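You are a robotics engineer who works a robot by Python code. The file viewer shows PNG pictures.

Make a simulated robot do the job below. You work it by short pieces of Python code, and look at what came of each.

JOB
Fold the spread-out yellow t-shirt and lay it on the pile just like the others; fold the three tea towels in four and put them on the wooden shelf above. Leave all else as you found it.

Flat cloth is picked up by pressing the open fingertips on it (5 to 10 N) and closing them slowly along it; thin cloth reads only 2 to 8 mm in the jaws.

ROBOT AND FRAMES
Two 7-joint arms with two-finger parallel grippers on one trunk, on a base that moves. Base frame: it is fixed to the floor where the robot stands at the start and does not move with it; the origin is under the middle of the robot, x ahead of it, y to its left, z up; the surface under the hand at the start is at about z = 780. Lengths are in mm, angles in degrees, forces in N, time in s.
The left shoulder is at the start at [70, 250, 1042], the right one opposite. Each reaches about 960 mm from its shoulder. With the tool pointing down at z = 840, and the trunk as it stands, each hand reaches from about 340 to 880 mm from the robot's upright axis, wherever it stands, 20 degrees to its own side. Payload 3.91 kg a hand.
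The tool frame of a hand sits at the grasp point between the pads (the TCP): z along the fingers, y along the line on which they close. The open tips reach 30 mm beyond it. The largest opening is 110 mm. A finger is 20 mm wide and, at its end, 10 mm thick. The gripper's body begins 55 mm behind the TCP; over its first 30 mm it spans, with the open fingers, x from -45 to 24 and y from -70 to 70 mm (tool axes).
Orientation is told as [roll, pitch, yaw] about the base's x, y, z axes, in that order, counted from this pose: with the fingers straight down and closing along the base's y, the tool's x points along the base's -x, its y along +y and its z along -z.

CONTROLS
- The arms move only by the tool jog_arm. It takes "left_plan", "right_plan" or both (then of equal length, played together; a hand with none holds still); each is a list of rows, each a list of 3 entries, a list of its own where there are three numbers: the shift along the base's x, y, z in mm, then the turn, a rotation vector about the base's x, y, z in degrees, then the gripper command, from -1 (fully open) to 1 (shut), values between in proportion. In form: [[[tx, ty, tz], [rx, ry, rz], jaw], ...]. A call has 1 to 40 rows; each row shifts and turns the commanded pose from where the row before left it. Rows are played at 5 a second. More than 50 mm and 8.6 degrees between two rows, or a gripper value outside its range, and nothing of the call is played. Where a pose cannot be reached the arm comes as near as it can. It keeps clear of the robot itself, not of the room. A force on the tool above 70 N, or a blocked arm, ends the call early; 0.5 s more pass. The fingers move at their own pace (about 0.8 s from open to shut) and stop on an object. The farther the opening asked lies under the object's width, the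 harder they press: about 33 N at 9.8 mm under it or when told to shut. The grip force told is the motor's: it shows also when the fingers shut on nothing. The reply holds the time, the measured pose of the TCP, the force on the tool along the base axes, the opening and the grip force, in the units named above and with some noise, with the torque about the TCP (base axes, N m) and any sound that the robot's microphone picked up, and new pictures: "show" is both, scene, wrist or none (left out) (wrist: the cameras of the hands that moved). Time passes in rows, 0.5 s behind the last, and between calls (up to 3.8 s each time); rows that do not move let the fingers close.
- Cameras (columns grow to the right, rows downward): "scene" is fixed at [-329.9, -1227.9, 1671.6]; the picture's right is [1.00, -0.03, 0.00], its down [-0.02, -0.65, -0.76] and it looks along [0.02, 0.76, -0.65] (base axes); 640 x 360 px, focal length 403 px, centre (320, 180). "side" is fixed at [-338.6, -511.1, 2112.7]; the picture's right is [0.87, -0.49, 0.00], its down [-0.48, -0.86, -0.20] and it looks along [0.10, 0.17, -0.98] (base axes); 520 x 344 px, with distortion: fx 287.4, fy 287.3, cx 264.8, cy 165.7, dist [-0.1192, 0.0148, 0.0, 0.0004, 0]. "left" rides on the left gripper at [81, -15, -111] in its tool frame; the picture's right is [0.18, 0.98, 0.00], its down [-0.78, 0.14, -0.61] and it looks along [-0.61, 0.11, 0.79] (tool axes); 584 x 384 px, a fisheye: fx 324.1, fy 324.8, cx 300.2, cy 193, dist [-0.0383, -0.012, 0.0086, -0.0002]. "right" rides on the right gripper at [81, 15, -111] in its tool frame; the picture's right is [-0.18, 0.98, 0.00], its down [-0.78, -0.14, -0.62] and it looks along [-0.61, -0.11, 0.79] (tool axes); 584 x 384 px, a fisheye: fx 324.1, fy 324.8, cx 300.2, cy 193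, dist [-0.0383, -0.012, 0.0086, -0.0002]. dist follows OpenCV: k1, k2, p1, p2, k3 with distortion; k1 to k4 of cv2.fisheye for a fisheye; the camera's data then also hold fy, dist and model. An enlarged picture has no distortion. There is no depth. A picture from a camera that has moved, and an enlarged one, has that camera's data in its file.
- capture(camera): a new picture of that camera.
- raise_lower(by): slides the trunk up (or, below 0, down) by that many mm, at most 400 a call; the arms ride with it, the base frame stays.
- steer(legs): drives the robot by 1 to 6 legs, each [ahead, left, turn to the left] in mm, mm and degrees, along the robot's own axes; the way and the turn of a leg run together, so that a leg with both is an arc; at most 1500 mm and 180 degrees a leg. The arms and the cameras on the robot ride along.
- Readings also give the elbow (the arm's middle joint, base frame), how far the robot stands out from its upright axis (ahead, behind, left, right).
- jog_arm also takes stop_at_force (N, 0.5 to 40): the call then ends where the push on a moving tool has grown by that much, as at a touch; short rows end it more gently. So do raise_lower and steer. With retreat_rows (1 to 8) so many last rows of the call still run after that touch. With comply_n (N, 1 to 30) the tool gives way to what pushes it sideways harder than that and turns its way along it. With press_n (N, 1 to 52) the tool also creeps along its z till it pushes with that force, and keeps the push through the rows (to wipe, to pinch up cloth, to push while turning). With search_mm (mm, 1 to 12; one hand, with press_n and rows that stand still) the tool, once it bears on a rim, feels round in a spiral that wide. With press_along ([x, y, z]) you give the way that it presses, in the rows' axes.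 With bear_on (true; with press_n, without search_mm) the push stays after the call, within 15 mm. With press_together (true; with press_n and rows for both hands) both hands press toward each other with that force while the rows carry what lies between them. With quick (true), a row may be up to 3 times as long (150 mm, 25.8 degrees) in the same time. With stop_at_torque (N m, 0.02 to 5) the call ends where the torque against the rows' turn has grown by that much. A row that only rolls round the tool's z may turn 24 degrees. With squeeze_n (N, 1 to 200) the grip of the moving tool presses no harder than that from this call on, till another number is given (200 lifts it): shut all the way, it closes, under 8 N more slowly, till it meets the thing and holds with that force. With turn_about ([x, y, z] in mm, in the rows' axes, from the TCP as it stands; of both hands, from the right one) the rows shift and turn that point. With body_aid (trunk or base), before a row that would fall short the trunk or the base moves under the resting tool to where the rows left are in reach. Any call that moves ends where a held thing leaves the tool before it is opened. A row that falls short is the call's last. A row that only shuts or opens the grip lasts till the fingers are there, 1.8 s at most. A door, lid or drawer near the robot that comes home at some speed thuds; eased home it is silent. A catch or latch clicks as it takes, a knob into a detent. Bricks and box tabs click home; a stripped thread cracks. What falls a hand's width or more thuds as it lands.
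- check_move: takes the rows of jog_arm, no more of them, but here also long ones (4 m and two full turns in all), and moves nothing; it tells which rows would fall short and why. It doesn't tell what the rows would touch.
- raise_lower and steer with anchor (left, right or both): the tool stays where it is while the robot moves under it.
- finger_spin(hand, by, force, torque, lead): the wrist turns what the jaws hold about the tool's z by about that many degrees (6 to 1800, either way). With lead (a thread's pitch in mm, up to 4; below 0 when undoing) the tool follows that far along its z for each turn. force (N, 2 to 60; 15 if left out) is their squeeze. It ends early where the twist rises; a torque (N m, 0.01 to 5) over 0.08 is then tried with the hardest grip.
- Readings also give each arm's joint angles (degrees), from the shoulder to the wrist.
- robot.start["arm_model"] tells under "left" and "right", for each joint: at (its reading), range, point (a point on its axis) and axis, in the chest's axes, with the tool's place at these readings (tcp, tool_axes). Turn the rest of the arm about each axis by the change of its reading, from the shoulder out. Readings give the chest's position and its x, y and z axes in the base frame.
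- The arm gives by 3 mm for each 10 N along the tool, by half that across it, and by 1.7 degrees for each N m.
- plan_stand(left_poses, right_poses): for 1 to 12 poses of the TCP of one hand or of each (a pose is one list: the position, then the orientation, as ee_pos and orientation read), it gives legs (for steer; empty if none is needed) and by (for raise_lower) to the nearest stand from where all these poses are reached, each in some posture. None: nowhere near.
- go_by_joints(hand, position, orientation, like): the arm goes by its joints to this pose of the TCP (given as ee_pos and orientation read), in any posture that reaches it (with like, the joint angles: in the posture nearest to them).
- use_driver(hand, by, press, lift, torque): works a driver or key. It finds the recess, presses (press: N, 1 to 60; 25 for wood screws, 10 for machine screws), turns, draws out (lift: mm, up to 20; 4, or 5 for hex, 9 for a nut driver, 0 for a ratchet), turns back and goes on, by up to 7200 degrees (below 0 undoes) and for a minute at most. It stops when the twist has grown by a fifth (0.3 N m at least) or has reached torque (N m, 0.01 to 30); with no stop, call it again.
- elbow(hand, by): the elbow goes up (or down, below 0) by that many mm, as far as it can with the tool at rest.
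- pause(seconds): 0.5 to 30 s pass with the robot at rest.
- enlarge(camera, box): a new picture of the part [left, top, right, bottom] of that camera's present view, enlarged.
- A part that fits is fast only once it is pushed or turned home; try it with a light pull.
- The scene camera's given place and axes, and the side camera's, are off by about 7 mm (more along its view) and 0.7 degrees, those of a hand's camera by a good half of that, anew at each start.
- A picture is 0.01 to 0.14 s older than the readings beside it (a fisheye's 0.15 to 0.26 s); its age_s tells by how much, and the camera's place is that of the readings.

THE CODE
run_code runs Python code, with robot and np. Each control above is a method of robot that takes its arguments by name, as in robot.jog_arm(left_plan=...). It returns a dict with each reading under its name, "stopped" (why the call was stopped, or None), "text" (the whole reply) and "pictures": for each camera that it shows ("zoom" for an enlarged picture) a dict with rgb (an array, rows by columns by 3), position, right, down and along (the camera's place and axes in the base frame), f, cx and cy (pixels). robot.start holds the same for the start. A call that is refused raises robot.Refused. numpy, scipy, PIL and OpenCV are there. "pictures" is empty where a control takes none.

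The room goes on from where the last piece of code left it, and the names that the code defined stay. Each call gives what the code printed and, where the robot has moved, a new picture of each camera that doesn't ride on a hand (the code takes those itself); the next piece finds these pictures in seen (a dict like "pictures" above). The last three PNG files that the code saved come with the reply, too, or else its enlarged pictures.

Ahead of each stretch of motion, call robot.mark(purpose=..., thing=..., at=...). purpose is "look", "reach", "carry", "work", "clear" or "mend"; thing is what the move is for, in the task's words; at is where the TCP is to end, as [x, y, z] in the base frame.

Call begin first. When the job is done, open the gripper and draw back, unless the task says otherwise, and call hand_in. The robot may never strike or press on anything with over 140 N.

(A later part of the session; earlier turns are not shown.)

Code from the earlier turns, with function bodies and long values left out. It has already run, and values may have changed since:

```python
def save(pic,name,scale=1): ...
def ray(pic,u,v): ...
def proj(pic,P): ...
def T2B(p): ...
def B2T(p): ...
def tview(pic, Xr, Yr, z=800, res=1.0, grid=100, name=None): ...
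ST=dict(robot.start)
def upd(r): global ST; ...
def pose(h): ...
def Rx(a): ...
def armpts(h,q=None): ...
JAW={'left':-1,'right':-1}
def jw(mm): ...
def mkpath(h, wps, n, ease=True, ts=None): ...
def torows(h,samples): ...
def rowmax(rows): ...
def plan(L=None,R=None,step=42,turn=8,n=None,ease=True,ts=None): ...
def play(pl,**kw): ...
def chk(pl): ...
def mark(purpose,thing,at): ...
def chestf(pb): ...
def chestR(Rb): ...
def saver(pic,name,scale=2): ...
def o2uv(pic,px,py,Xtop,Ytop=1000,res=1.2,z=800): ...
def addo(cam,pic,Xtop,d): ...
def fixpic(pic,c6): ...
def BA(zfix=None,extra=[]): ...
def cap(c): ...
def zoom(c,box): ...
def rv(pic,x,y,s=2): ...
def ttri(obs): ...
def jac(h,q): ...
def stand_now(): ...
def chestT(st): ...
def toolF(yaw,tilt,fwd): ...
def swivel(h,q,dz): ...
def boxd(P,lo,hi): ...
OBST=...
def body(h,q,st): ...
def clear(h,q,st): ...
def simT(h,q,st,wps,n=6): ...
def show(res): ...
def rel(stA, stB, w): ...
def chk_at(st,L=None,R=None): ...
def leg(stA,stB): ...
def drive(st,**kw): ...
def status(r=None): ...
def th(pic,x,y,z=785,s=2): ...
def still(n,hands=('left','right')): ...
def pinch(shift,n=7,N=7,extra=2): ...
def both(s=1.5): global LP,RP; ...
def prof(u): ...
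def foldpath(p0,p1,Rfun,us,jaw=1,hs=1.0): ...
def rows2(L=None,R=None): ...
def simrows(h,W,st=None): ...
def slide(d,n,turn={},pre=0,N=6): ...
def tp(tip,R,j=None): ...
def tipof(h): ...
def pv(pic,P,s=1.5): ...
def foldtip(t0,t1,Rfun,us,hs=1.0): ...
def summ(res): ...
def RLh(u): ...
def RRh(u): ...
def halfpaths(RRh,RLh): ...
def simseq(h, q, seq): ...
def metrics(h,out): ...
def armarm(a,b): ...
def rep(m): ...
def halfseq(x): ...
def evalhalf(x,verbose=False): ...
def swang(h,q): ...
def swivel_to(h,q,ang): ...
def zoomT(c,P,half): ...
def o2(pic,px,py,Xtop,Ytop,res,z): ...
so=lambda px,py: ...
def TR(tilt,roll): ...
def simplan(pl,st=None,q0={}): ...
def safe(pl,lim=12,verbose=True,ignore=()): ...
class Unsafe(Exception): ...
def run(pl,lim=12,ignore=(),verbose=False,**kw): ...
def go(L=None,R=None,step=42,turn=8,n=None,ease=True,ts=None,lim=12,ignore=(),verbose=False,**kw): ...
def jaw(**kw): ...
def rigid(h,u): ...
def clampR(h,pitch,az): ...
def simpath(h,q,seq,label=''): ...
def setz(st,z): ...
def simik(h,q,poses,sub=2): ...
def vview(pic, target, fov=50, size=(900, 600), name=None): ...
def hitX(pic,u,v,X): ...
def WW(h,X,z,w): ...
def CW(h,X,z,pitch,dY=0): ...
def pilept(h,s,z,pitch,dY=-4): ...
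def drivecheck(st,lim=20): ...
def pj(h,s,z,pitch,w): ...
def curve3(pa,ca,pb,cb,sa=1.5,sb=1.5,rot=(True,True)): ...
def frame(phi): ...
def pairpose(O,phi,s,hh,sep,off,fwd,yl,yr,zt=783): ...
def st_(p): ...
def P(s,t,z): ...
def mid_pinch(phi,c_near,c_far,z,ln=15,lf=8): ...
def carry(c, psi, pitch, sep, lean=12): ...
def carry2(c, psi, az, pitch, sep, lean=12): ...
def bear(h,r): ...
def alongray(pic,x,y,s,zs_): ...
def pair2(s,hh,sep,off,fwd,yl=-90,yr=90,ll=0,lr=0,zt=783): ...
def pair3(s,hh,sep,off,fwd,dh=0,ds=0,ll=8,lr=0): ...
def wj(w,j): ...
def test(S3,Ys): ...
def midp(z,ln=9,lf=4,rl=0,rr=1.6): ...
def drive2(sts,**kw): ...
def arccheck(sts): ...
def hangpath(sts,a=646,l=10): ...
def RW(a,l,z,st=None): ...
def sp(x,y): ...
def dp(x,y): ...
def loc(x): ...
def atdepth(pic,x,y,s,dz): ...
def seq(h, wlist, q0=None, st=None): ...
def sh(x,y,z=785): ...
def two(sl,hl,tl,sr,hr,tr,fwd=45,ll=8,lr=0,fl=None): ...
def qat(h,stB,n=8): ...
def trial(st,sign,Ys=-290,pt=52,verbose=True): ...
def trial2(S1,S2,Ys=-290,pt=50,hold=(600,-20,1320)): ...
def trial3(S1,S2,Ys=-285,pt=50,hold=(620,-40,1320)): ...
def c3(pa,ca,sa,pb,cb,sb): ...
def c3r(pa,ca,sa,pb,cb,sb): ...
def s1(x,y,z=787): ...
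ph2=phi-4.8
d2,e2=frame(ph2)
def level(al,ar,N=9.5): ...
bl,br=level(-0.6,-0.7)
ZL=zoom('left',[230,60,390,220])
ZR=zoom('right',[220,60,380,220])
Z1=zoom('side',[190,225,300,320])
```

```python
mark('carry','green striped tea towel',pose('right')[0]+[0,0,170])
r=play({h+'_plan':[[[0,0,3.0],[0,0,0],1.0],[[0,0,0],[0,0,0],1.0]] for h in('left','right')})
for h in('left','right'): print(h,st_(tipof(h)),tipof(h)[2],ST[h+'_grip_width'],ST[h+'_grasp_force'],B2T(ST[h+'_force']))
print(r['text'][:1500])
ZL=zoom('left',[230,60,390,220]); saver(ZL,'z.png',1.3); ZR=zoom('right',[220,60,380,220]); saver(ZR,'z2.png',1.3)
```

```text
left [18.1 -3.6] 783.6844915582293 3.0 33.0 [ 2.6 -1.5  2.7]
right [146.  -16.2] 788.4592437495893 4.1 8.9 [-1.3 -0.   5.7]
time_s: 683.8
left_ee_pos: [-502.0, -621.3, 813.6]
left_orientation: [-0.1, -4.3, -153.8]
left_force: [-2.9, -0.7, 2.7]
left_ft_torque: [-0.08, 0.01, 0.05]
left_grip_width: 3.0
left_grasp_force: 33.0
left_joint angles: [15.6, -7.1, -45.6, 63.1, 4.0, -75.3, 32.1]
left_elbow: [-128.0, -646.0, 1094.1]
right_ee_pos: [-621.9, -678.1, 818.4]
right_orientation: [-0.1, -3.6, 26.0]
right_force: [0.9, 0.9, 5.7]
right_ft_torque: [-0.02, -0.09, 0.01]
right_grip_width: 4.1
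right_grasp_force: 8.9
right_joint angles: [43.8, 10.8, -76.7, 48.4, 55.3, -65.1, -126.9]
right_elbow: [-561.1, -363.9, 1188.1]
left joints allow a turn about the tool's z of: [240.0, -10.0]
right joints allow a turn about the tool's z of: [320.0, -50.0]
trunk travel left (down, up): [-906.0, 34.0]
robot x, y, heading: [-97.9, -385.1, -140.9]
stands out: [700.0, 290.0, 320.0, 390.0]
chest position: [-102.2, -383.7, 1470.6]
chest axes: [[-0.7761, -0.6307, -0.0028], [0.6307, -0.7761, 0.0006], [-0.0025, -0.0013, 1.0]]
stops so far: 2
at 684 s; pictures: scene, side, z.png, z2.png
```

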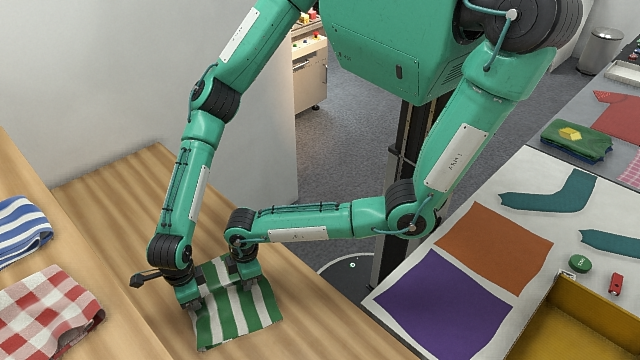

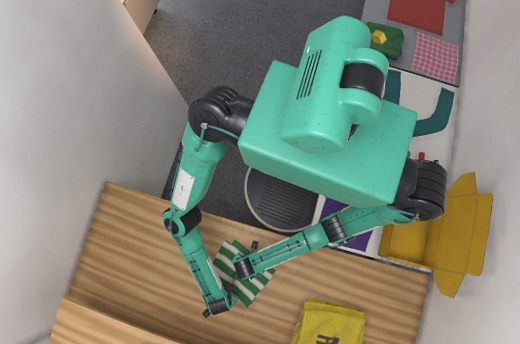

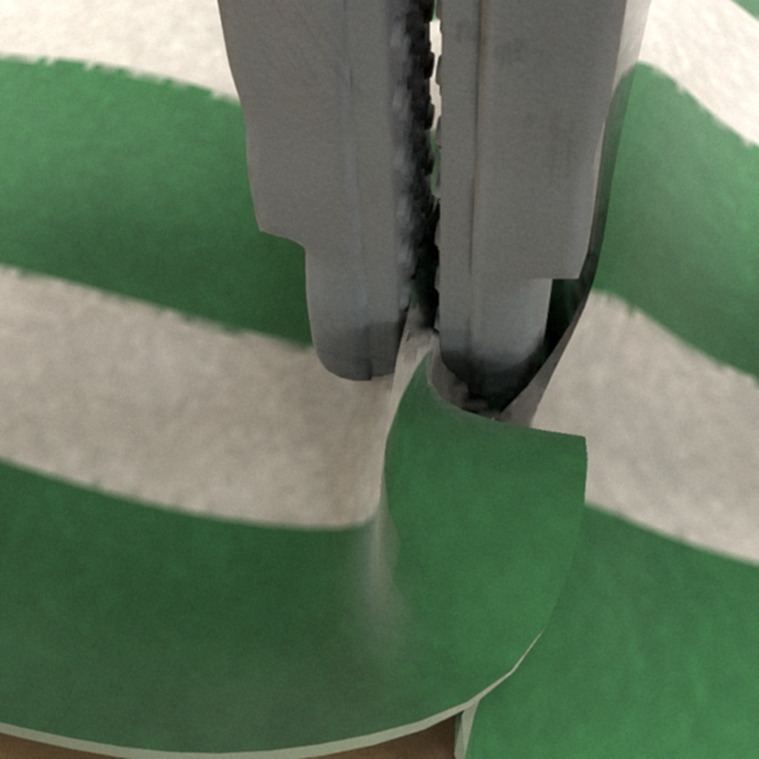

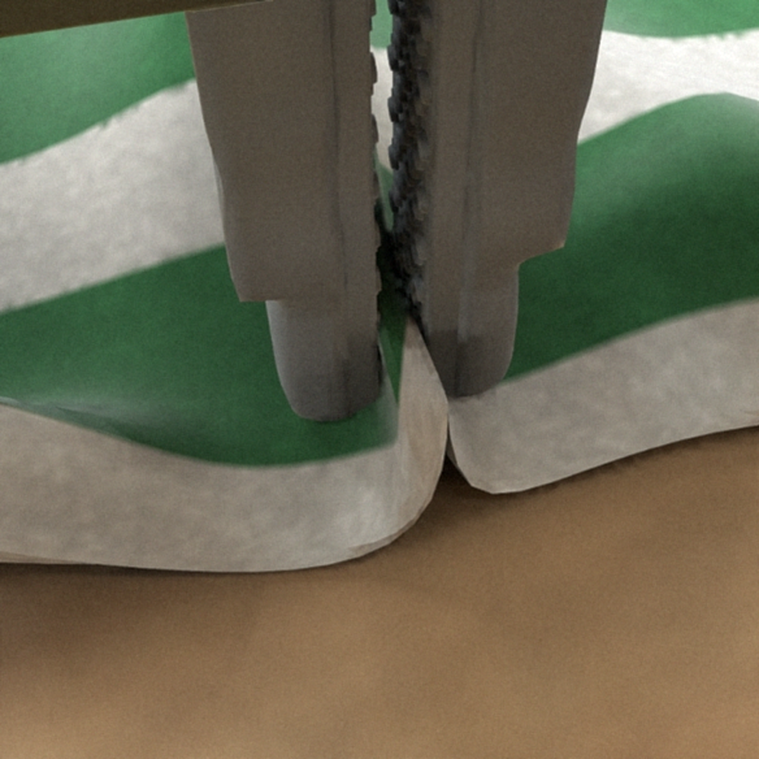

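```python
r=play({h+'_plan':[[[0,0,0],[0,0,0],1.0],[[0,0,6.0],[0,0,0],1.0],[[0,0,12.0],[0,0,0],1.0],[[0,0,12.0],[0,0,0],1.0],[[0,0,6.0],[0,0,0],1.0]] for h in('left','right')})
for h in('left','right'): print(h,st_(tipof(h)),tipof(h)[2],ST[h+'_grip_width'],ST[h+'_grasp_force'],B2T(ST[h+'_force']))
both()
Z1=zoom('side',[190,225,300,320]); save(Z1,'d.png',2.2)
```

```text
left [16.4 -3.6] 817.980611253159 2.9 33.1 [ 3.6 -1.4 -0.5]
right [144.6 -16.4] 821.2660015433833 3.7 7.9 [-3.3  0.5 -0.4]
at 685 s; pictures: scene, side, l.png, r.png, d.png
```

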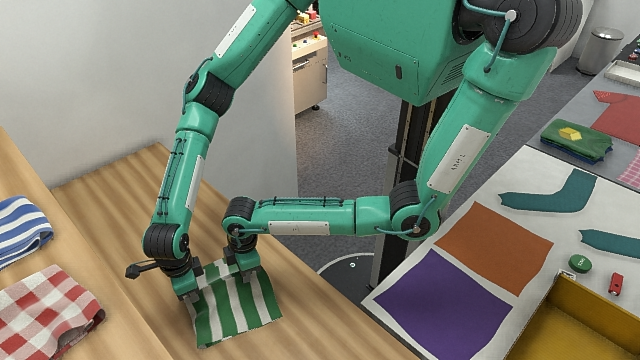

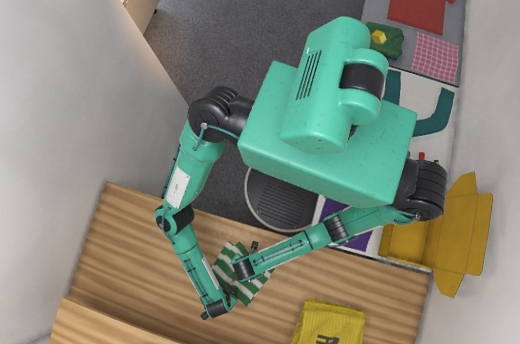

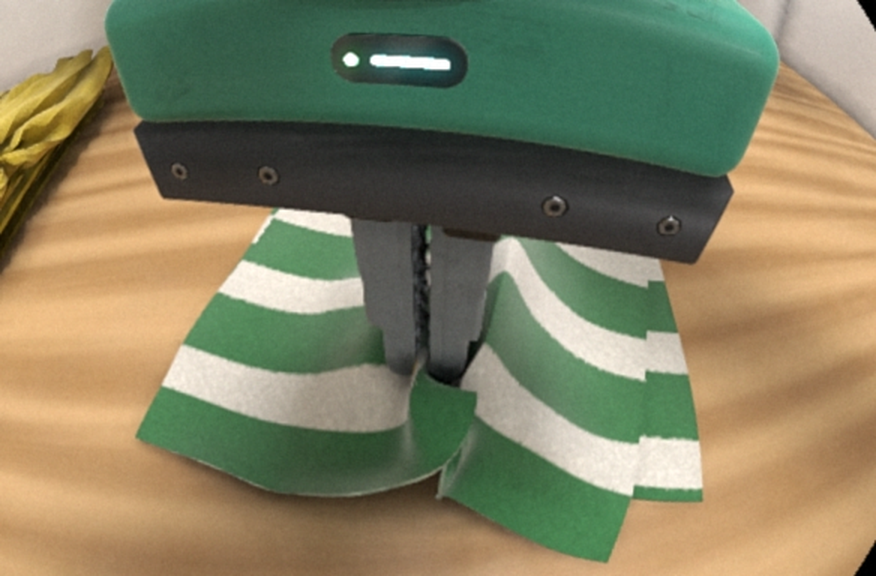

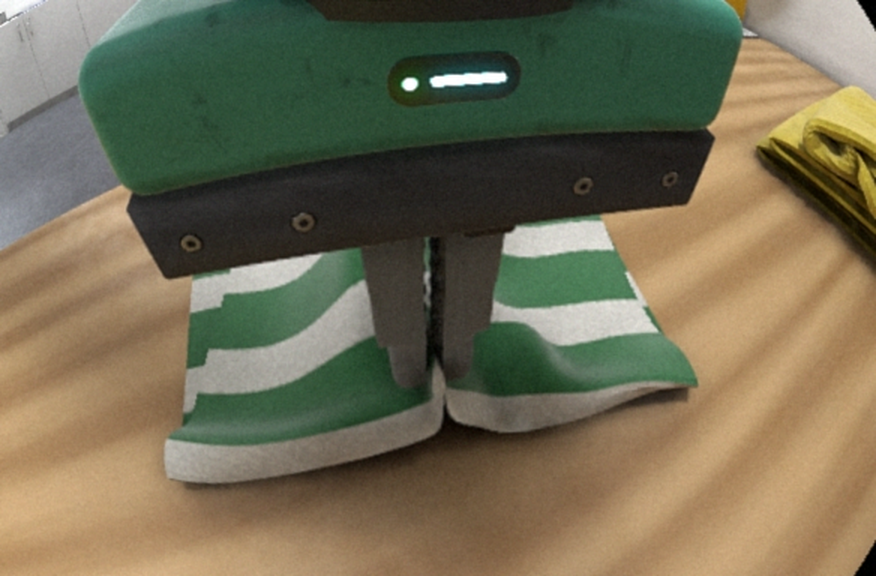

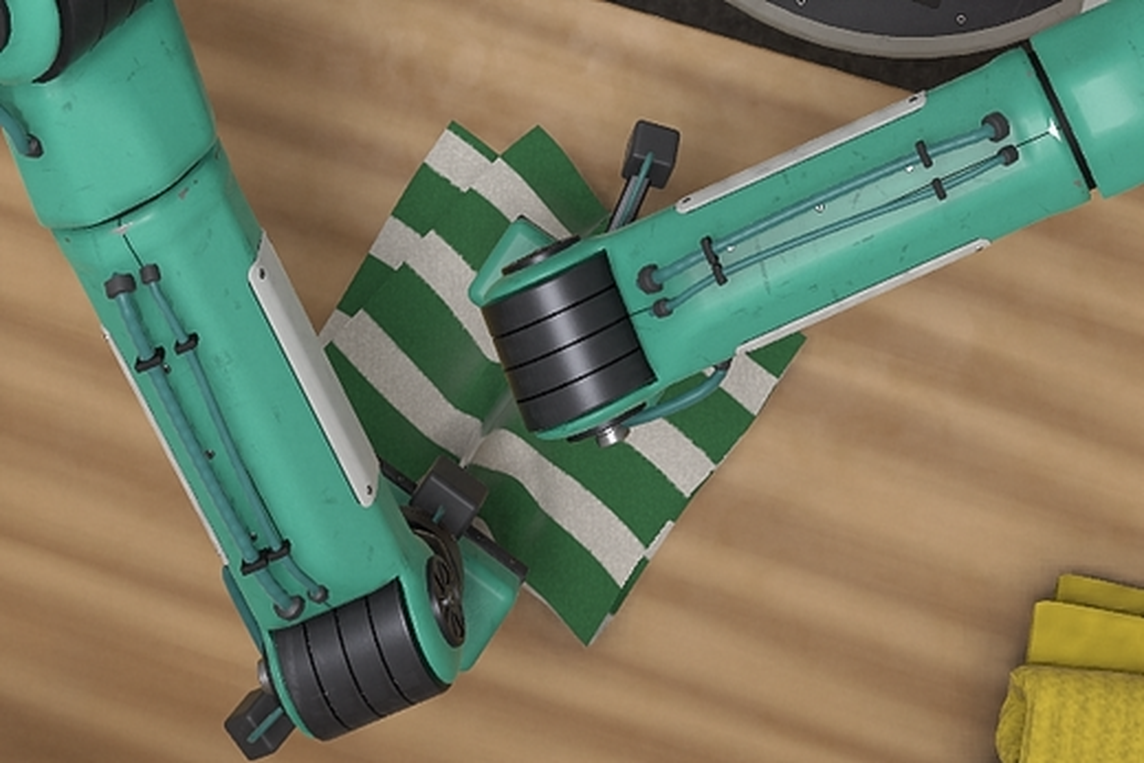

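```python
cm=(tipof('left')+tipof('right'))/2; ps=90+ph2; sep=124
def cz_(w,dz=3): return w[0],(w[1][0]+[0,0,dz],w[1][1],None)
W=[cz_(carry(cm+[-2,0,22],ps,0,sep,4)),cz_(carry(cm+[-8,0,85],ps,0,sep,4)),cz_(carry(cm+[-16,2,145],ps-3,0,sep,5))]
r=go(L=[w[0] for w in W],R=[w[1] for w in W],step=22,verbose=True)
for h in('left','right'): print(h,st_(tipof(h)),tipof(h)[2],ST[h+'_grip_width'],ST[h+'_grasp_force'],B2T(ST[h+'_force']))
both()
Z2=zoom('scene',[150,200,310,360]); save(Z2,'s.png',2.0)
```

```text
left {'err': np.float64(0.3), 'cl': {'chest': 11}, 'jm': [81, 17, 101, 50, 159, 12, 139]} qend [15, -5, -46, 94, 5, -103, 31]
right {'err': np.float64(0.2), 'cl': {'shelf': 49}, 'jm': [111, 38, 71, 56, 105, 29, 49]} qend [50, 24, -73, 83, 59, -86, -110]
arm-arm 25
left [ 3.5 -3.3] 964.4010605511395 2.9 33.2 [ 1.8 -0.7 -0.6]
right [127.3 -19.6] 968.6141590572477 3.7 7.9 [-1.2 -0.7 -0.3]
at 690 s; pictures: scene, side, l.png, r.png, s.png
```

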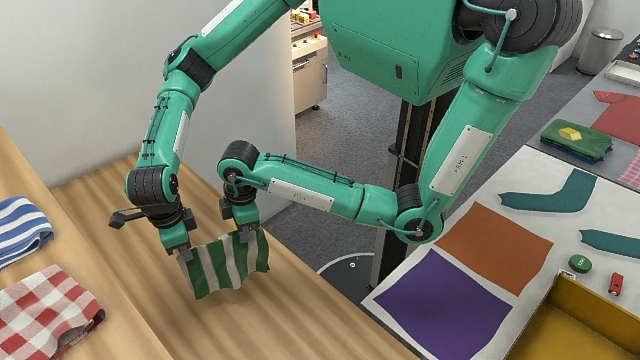

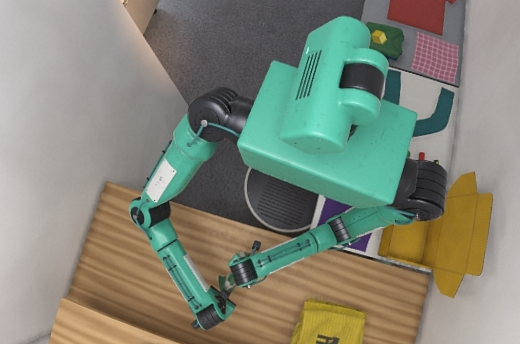

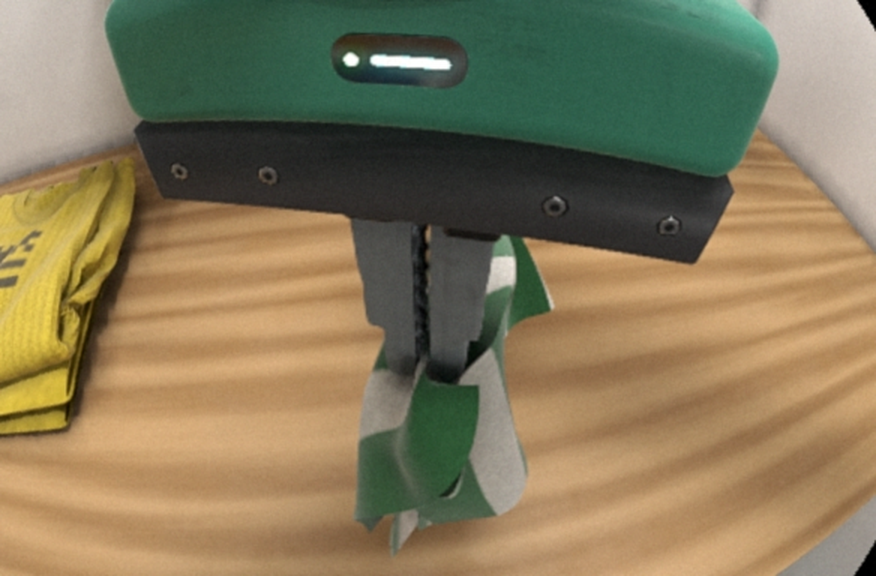

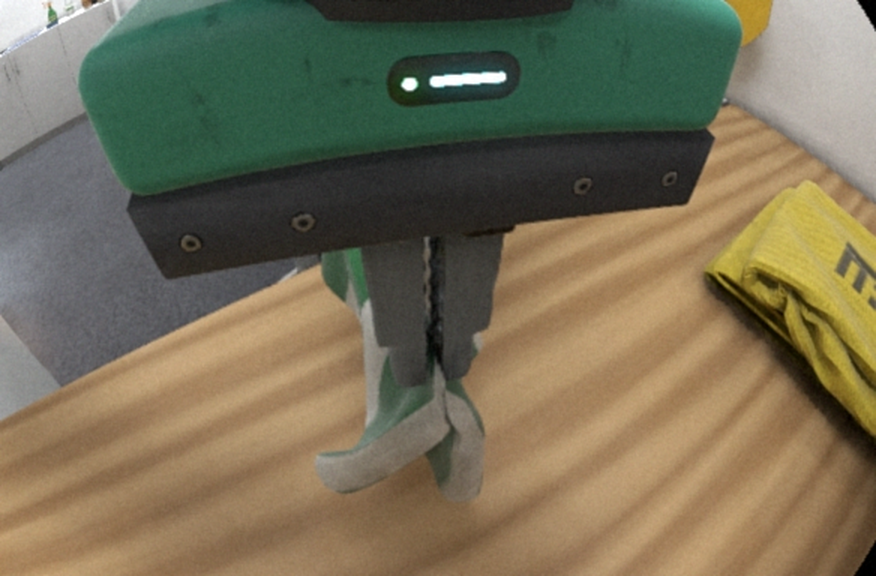

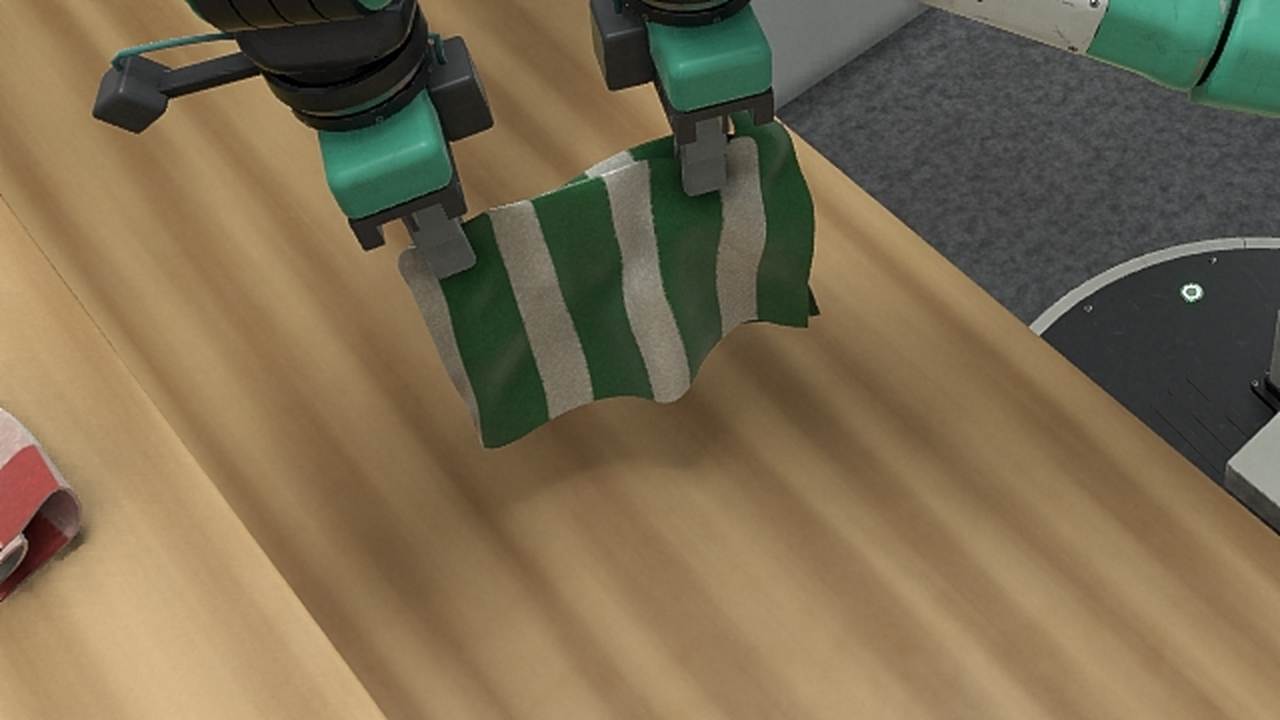

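```python
ZL=zoom('left',[200,0,380,200]); saver(ZL,'z.png',1.5); ZR=zoom('right',[230,30,400,200]); saver(ZR,'z2.png',1.3)
Z2=zoom('scene',[185,215,285,305]); save(Z2,'s.png',2.0)
```

```text
at 690 s; pictures: z.png, z2.png, s.png
```

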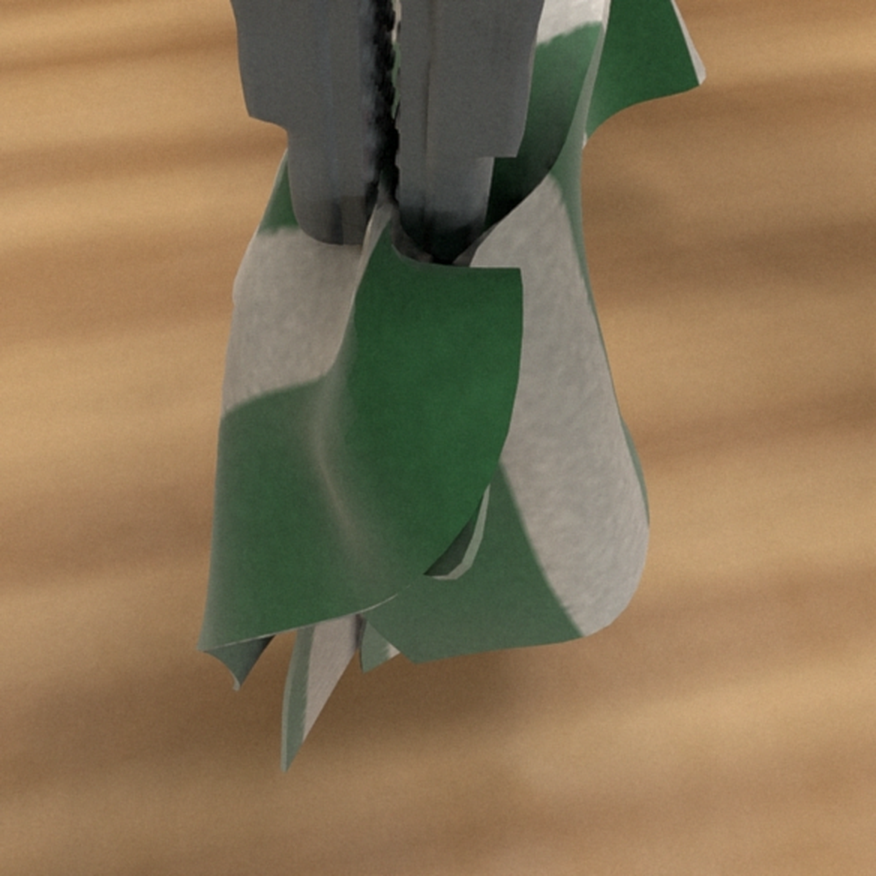

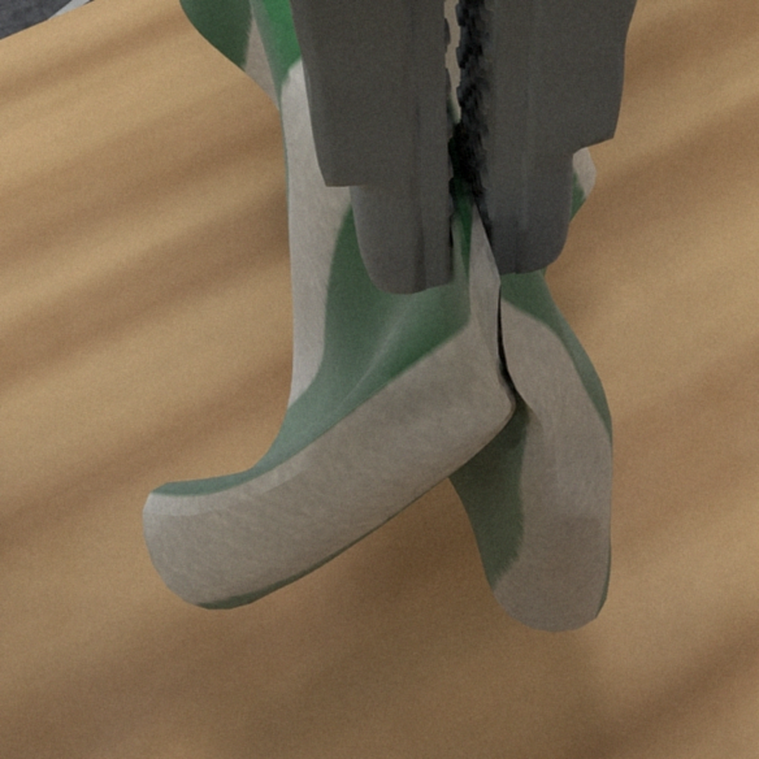

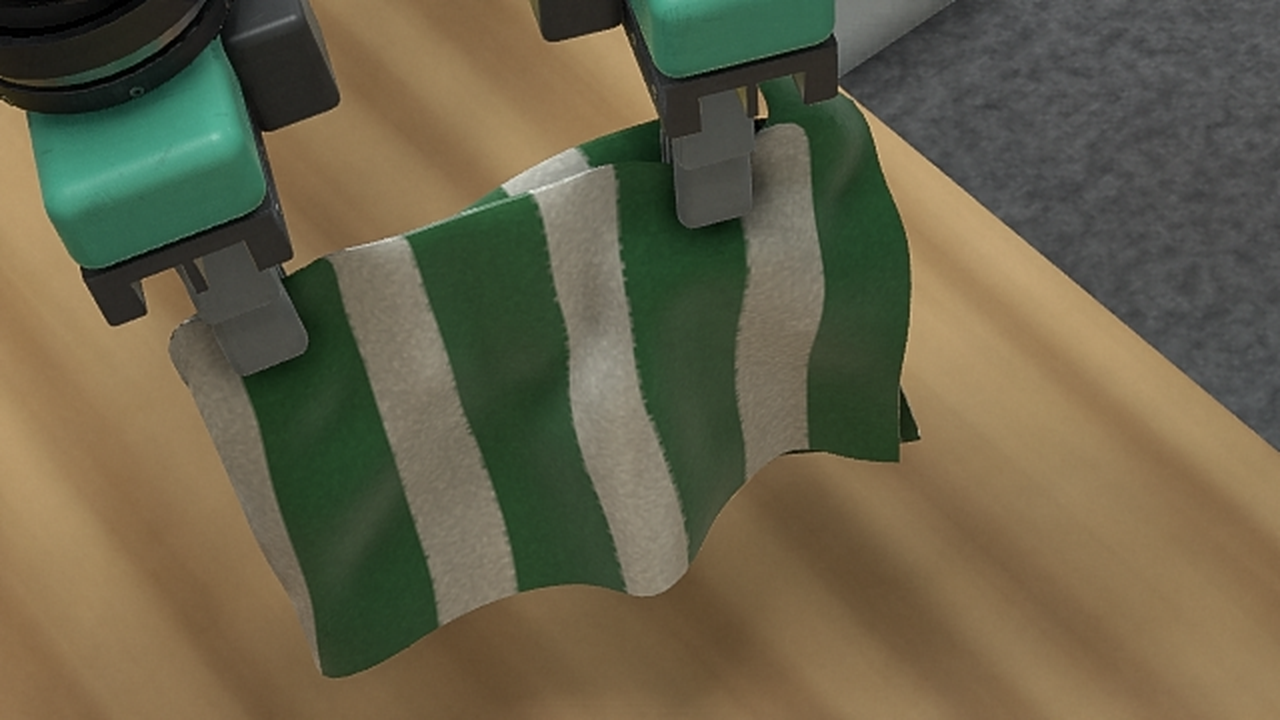

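```python
S1=stand_now(); cm=(tipof('left')+tipof('right'))/2; sep=123; c3_=RW(635,0,1325,S1); print(cm,c3_)
W=[cz_(carry2(cm+[14,12,95],ps*0.58,S1[2],18,sep,6),2),cz_(carry2([c3_[0]-45,c3_[1]-35,1200],ps*0.2+S1[2],S1[2],35,sep,6),1),cz_(carry(c3_,S1[2],50,sep,6),0)]
pl=plan(L=[w[0] for w in W],R=[w[1] for w in W],step=30,turn=6.5,ts=[0.34,0.69,1.0]); n=len(pl['left_plan'])
A_=mkpath('left',[w[0] for w in W],n,True,[0.34,0.69,1.0]); B_=mkpath('right',[w[1] for w in W],n,True,[0.34,0.69,1.0])
print(n,[round(float(np.linalg.norm(a[0]+18*a[1][:,2]-b[0]-18*b[1][:,2])),1) for a,b in zip(A_,B_)])
print(safe(pl,12,True))
```

```text
[839.2  79.1 966.5] [ 970.6  154.8 1325. ]
22 [126.5, 125.6, 124.5, 123.9, 123.9, 124.3, 125.0, 126.1, 126.2, 125.2, 123.9, 123.1, 123.2, 124.4, 126.2, 127.6, 128.3, 128.3, 127.7, 126.6, 125.8, 125.5]
left {'err': np.float64(0.2), 'cl': {'chest': 20}, 'jm': [81, 19, 92, 25, 142, 11, 139]} qend [55, 23, -51, 119, 22, -98, -33]
right {'err': np.float64(0.2), 'cl': {}, 'jm': [114, 45, 75, 26, 106, 17, 63]} qend [56, 22, -53, 118, 22, -98, -31]
arm-arm 41
True
at 690 s; pictures: scene, side
```

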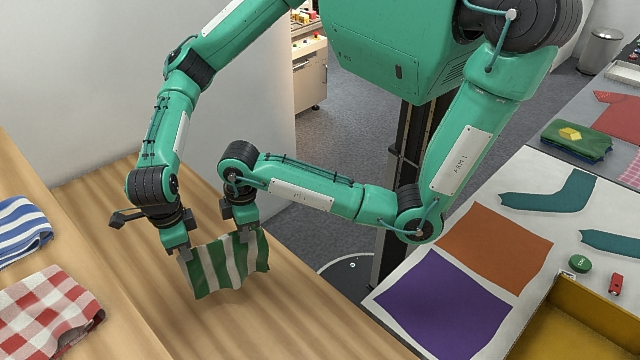

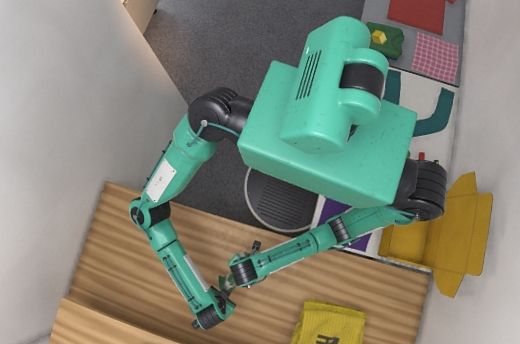

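```python
sep=120
W=[cz_(carry2(cm+[14,12,95],ps*0.58,S1[2],18,sep,6),2),cz_(carry2([c3_[0]-45,c3_[1]-35,1200],ps*0.2+S1[2],S1[2],35,sep,6),1),cz_(carry(c3_,S1[2],50,sep+1,6),0)]
pl=plan(L=[w[0] for w in W],R=[w[1] for w in W],step=30,turn=6.5,ts=[0.34,0.69,1.0])
if safe(pl,12,False):
    mark('carry','green striped tea towel',[1100,-345,1180])
    r=play(pl); status(r); both()
    S2=(450,100,-28,stand_now()[3]); arccheck([S2])
```

```text
stopped: None
t 695.2 stand [337.9, 209.0, -4.9, 1470.7]
left p [ 952.4  219.9 1343.5] z [0.75, -0.17, -0.64] y [0.64, -0.06, 0.77] w 2.6 gf 31.9 F [-0.1 -1.1 -1.5] elb [753, 558, 1265] q [55, 22, -51, 119, 21, -99, -33]
right p [ 942.9   93.  1344.1] z [0.77, 0.04, -0.64] y [-0.64, 0.05, -0.76] w 3.7 gf 7.6 F [ 0.7  1.  -0.3] elb [693, -215, 1277] q [57, 22, -53, 118, 23, -98, -30]
{'lshelf': 57, 'maxY': 202}
at 696 s; pictures: scene, side, l.png, r.png
```

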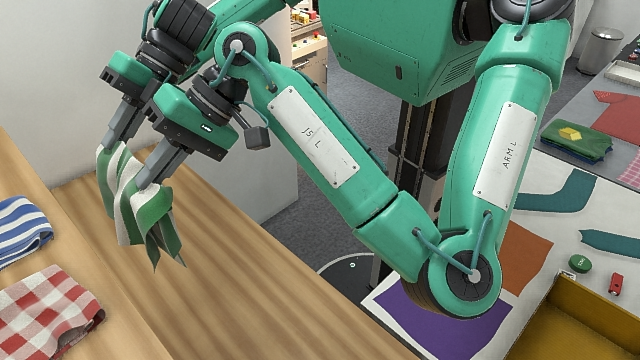

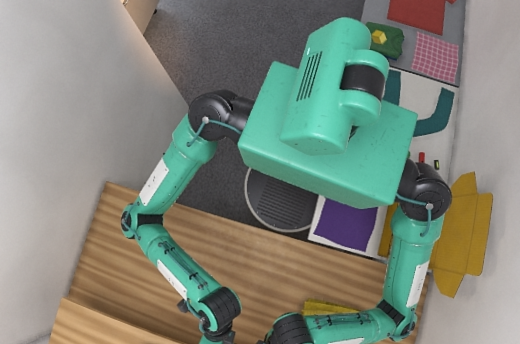

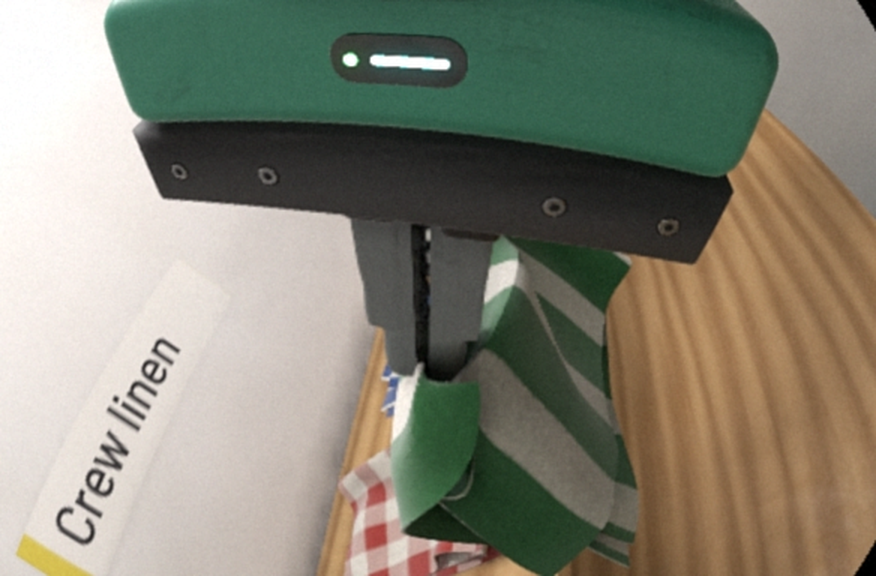

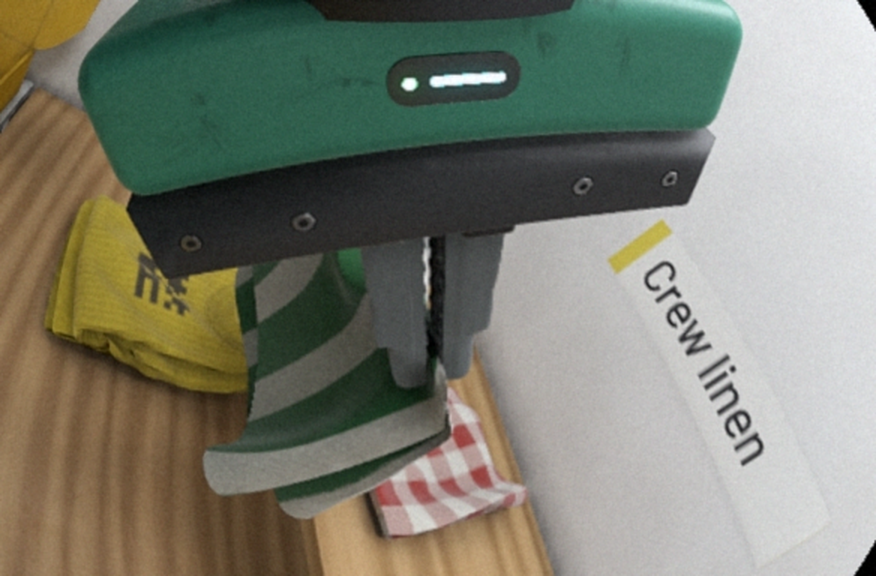

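```python
Z2=zoom('scene',[80,130,220,285]); save(Z2,'s.png',2.2)
ZL=zoom('left',[130,0,380,200]); saver(ZL,'z.png',1.4)
OBST['red']=([1085,75,1144],[1305,258,1185]); OBST['blue']=([1080,-160,1144],[1320,32,1185])
for S2 in [(450,100,-28,1471),(420,80,-24,1471),(410,70,-22,1471),(400,50,-20,1471)]:
    print(S2); arccheck([S2]); Ys=-300; pt=50
    W2=[carry([1110,Ys+15,1335],S2[2]/2,pt+3,sep,6),carry([1275,Ys,1315],0,pt+3,sep,6),carry([1230,Ys,1252],0,pt,sep,6),carry([1175,Ys,1200],0,pt-3,sep,6),carry([1125,Ys,1160],0,45,sep,6)]
    for i,h in enumerate(('left','right')):
        m=seq(h,[w[i] for w in W2],st=list(S2)); print('  2',h,rep(m),'wall',int(m['cl']['wall']),np.round(m['q']).astype(int).tolist())
```

```text
(450, 100, -28, 1471)
{'lshelf': 57, 'lred': 48, 'maxY': 202}
  2 left {'err': np.float64(0.2), 'cl': {'shelf': 42}, 'jm': [100, 27, 89, 31, 146, 17, 140]} wall 389 [53, 4, -58, 77, 2, -91, -14]
  2 right {'err': np.float64(0.3), 'cl': {'shelf': 42}, 'jm': [94, 27, 95, 29, 104, 23, 73]} wall 129 [55, 23, -52, 75, 52, -54, -83]
(420, 80, -24, 1471)
{'lshelf': 85, 'lred': 85, 'maxY': 200}
  2 left {'err': np.float64(0.2), 'cl': {'shelf': 42}, 'jm': [97, 22, 89, 30, 145, 17, 140]} wall 389 [54, 2, -58, 72, 3, -86, -17]
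  2 right {'err': np.float64(0.3), 'cl': {'shelf': 42}, 'jm': [94, 28, 95, 30, 106, 23, 74]} wall 116 [55, 24, -51, 74, 50, -54, -80]
(410, 70, -22, 1471)
{'lshelf': 98, 'lred': 101, 'maxY': 199}
  2 left {'err': np.float64(0.3), 'cl': {'shelf': 42}, 'jm': [96, 20, 88, 31, 145, 17, 140]} wall 389 [55, 0, -59, 71, 4, -84, -18]
  2 right {'err': np.float64(0.3), 'cl': {'shelf': 42}, 'jm': [94, 29, 95, 30, 107, 23, 76]} wall 107 [54, 25, -51, 75, 49, -54, -79]
(400, 50, -20, 1471)
{'lshelf': 112, 'lred': 117, 'maxY': 198}
  2 left {'err': np.float64(0.3), 'cl': {'shelf': 42}, 'jm': [96, 19, 88, 31, 145, 17, 140]} wall 389 [55, 0, -59, 71, 5, -83, -19]
  2 right {'err': np.float64(0.2), 'cl': {'shelf': 42}, 'jm': [95, 31, 95, 29, 109, 22, 79]} wall 93 [54, 26, -51, 76, 47, -55, -76]
at 696 s; pictures: s.png, z.png
```

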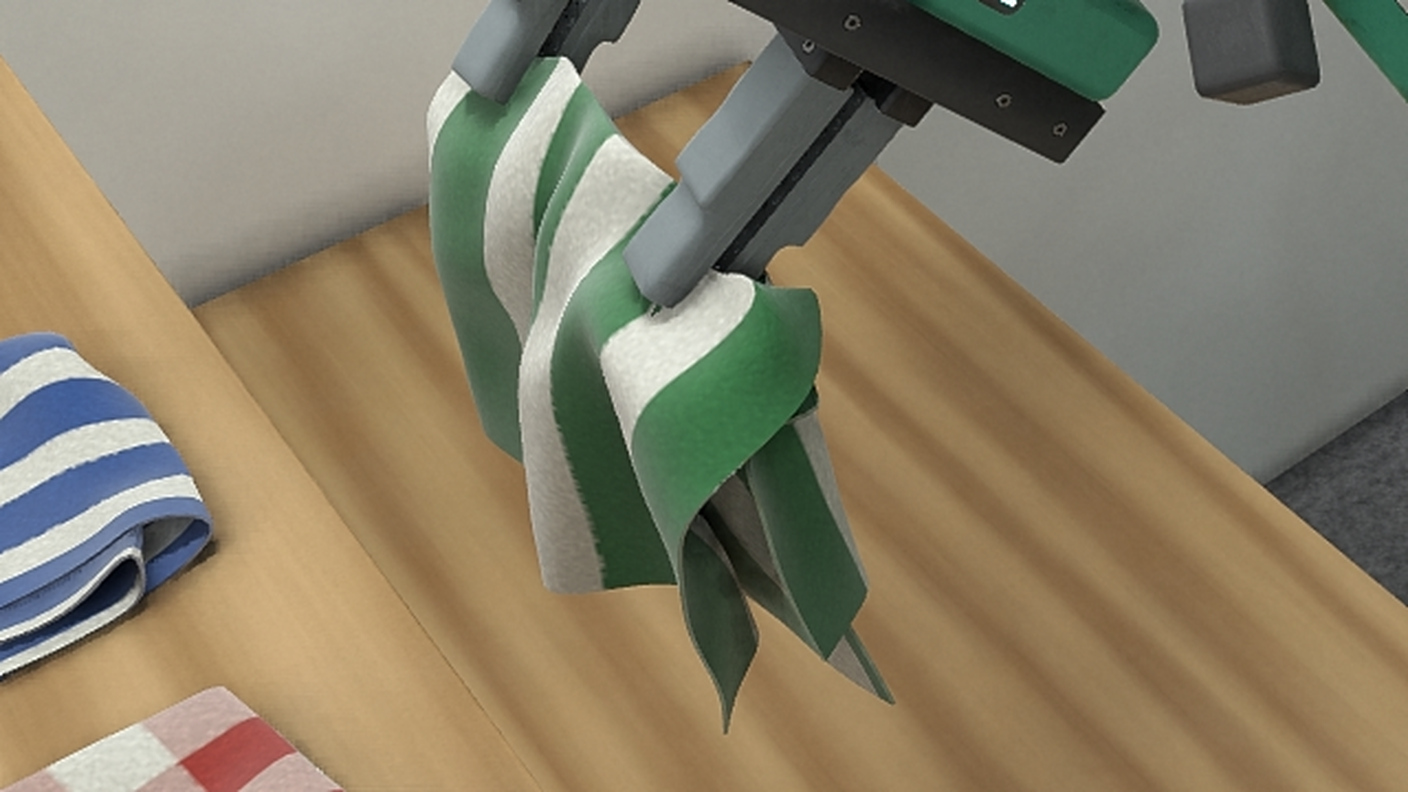

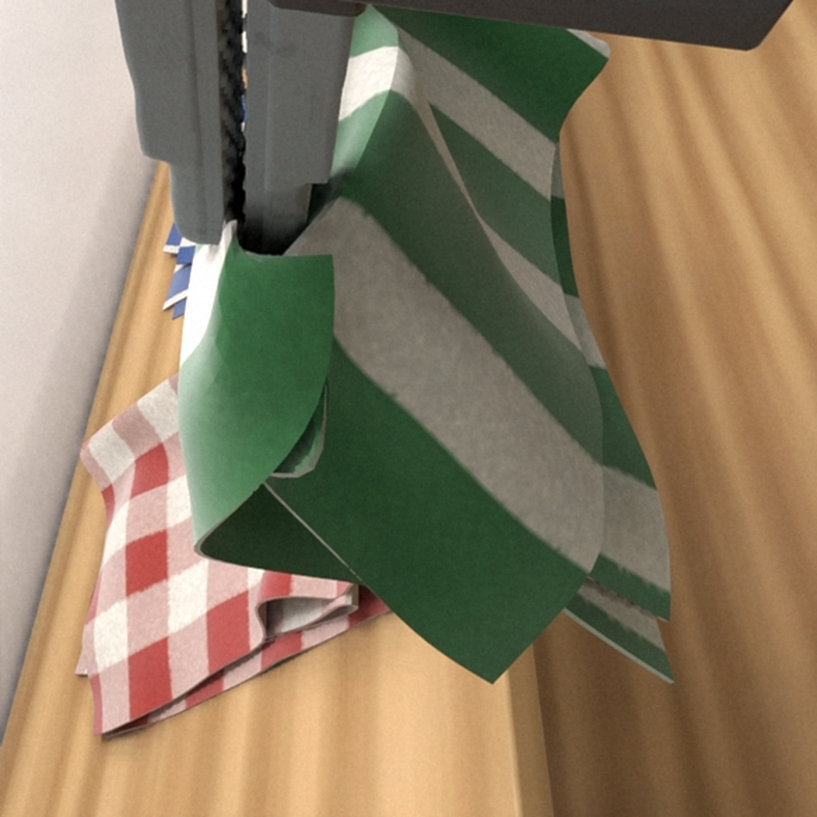

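```python
tl=tipof('left'); trr=tipof('right'); print(tl,trr)
RP=cap('right')
for nm,a,b in [('B',(493,683),(828,659)),('D',(673,683),(893,703)),('A?',(671,621),(850,628))]:
    q,er=ttri([rv(ZL,*a,1.4),(Z2,b[0]/2.2,b[1]/2.2)]); print(nm,np.round(q-tl),er)
for nm,a,b in [('closed -t',(607,55),(213,470))]:
    q,er=ttri([rv(ZL,*a,1.4),rv(RP,*b,1.5)]); print(nm,np.round(q-trr),er)
o,dd=ray(Z2,726/2.2,733/2.2)
for t in np.arange(620,760,20): print(np.round(B2T(o+t*dd)-tl),np.round(np.array([584,584])-proj(ZL,(o+t*dd)[None])[0])*1.4)
```

```text
[ 974.9  214.9 1324.3] [ 965.9   94.  1324.8]
B [ 17.  58. -89.] [0.1 0.1]
D [   1.   49. -132.] [0.5 0.5]
A? [  -3.   36. -117.] [7.3 7.3]
closed -t [ -21.   -3. -118.] [2. 2.]
[  43.   37. -116.] [464.8 623. ]
[  40.   24. -131.] [504.  582.4]
[  38.   11. -146.] [539.  547.4]
[  35.   -2. -161.] [569.8 515.2]
[  33.  -15. -176.] [597.8 487.2]
[  30.  -28. -191.] [623. 462.]
[  28.  -41. -206.] [645.4 439.6]
at 696 s; pictures: none, as the robot has not moved
```

```python
zs=1144
def laypath(Ys):
    return [carry([1120,Ys+25,zs+178],-12,52,sep,6),carry([1250,Ys,zs+165],-2,54,sep,6),carry([1316,Ys,zs+146],0,54,sep,6)],\
           [carry([1296,Ys,zs+122],0,53,sep,6),carry([1248,Ys,zs+100],0,52,sep,6),carry([1186,Ys,zs+62],0,49,sep,6),carry([1134,Ys,zs+28],0,46,sep,6),carry([1112,Ys,zs+17],0,45,sep,6)]
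for S2 in [(445,72,-22,1471),(455,75,-23,1471),(450,55,-20,1471)]:
    print(S2); arccheck([S2]); Wa,Wb=laypath(-310)
    for i,h in enumerate(('left','right')):
        m=seq(h,[w[i] for w in Wa+Wb],st=list(S2)); print('  2',h,rep(m),'wall',int(m['cl']['wall']),np.round(m['q']).astype(int).tolist())
SP=zoom('scene',[0,170,130,300]); tview(SP,(1040,1380),(-480,100),z=1155,res=0.8,grid=50,name='t.png')
```

```text
(445, 72, -22, 1471)
{'lshelf': 72, 'lred': 71, 'maxY': 200}
  2 left {'err': np.float64(0.2), 'cl': {'shelf': 46}, 'jm': [96, 18, 87, 30, 145, 17, 140]} wall 379 [53, -1, -60, 76, 2, -89, -15]
  2 right {'err': np.float64(0.3), 'cl': {'shelf': 46}, 'jm': [95, 28, 95, 29, 104, 22, 71]} wall 100 [50, 32, -50, 85, 49, -55, -76]
(455, 75, -23, 1471)
{'lshelf': 63, 'lred': 59, 'maxY': 200}
  2 left {'err': np.float64(0.2), 'cl': {'shelf': 46}, 'jm': [98, 20, 86, 31, 146, 17, 140]} wall 379 [53, 0, -61, 78, 2, -91, -14]
  2 right {'err': np.float64(0.3), 'cl': {'shelf': 46}, 'jm': [95, 29, 95, 29, 105, 22, 72]} wall 100 [50, 32, -51, 85, 49, -56, -76]
(450, 55, -20, 1471)
{'lshelf': 74, 'lred': 73, 'maxY': 199}
  2 left {'err': np.float64(0.2), 'cl': {'shelf': 46}, 'jm': [97, 18, 86, 30, 145, 17, 140]} wall 379 [52, -1, -61, 78, 2, -90, -15]
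  2 right {'err': np.float64(0.3), 'cl': {'shelf': 46}, 'jm': [98, 33, 95, 28, 108, 22, 79]} wall 82 [49, 35, -50, 89, 47, -56, -72]
at 696 s; pictures: t.png
```

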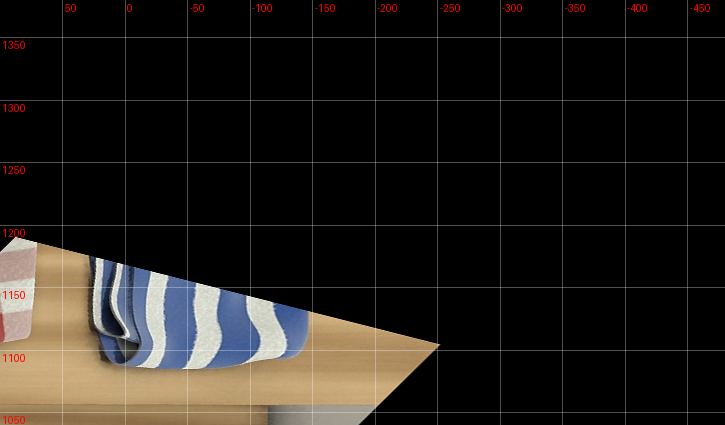

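```python
S2=(448,73,-22.5,1471)
r=drive(S2); status(r); both()
Wa,Wb=laypath(-310)
pl=plan(L=[w[0] for w in Wa],R=[w[1] for w in Wa],step=26,turn=6); print(len(pl['left_plan']),safe(pl,12,True))
```

```text
stopped: None
t 698.0 stand [447.7, 71.5, -22.6, 1470.7]
left p [1037.9 -106.4 1343.6] z [0.66, -0.39, -0.64] y [0.59, -0.25, 0.77] w 2.6 gf 32.4 F [-0.5 -1.4 -1.4] elb [951, 278, 1265] q [55, 22, -51, 119, 21, -99, -33]
right p [ 990.2 -224.  1344.4] z [0.74, -0.2, -0.64] y [-0.59, 0.25, -0.77] w 3.7 gf 7.6 F [ 0.5  0.5 -0.1] elb [658, -440, 1277] q [57, 23, -53, 119, 22, -98, -30]
left {'err': np.float64(0.1), 'cl': {}, 'jm': [98, 20, 91, 26, 143, 16, 140]} qend [72, -3, -55, 46, 7, -69, -27]
right {'err': np.float64(0.2), 'cl': {}, 'jm': [95, 28, 94, 26, 105, 18, 72]} qend [75, 5, -47, 34, 59, -45, -100]
arm-arm 41
18 True
at 700 s; pictures: scene, side, l.png, r.png
```

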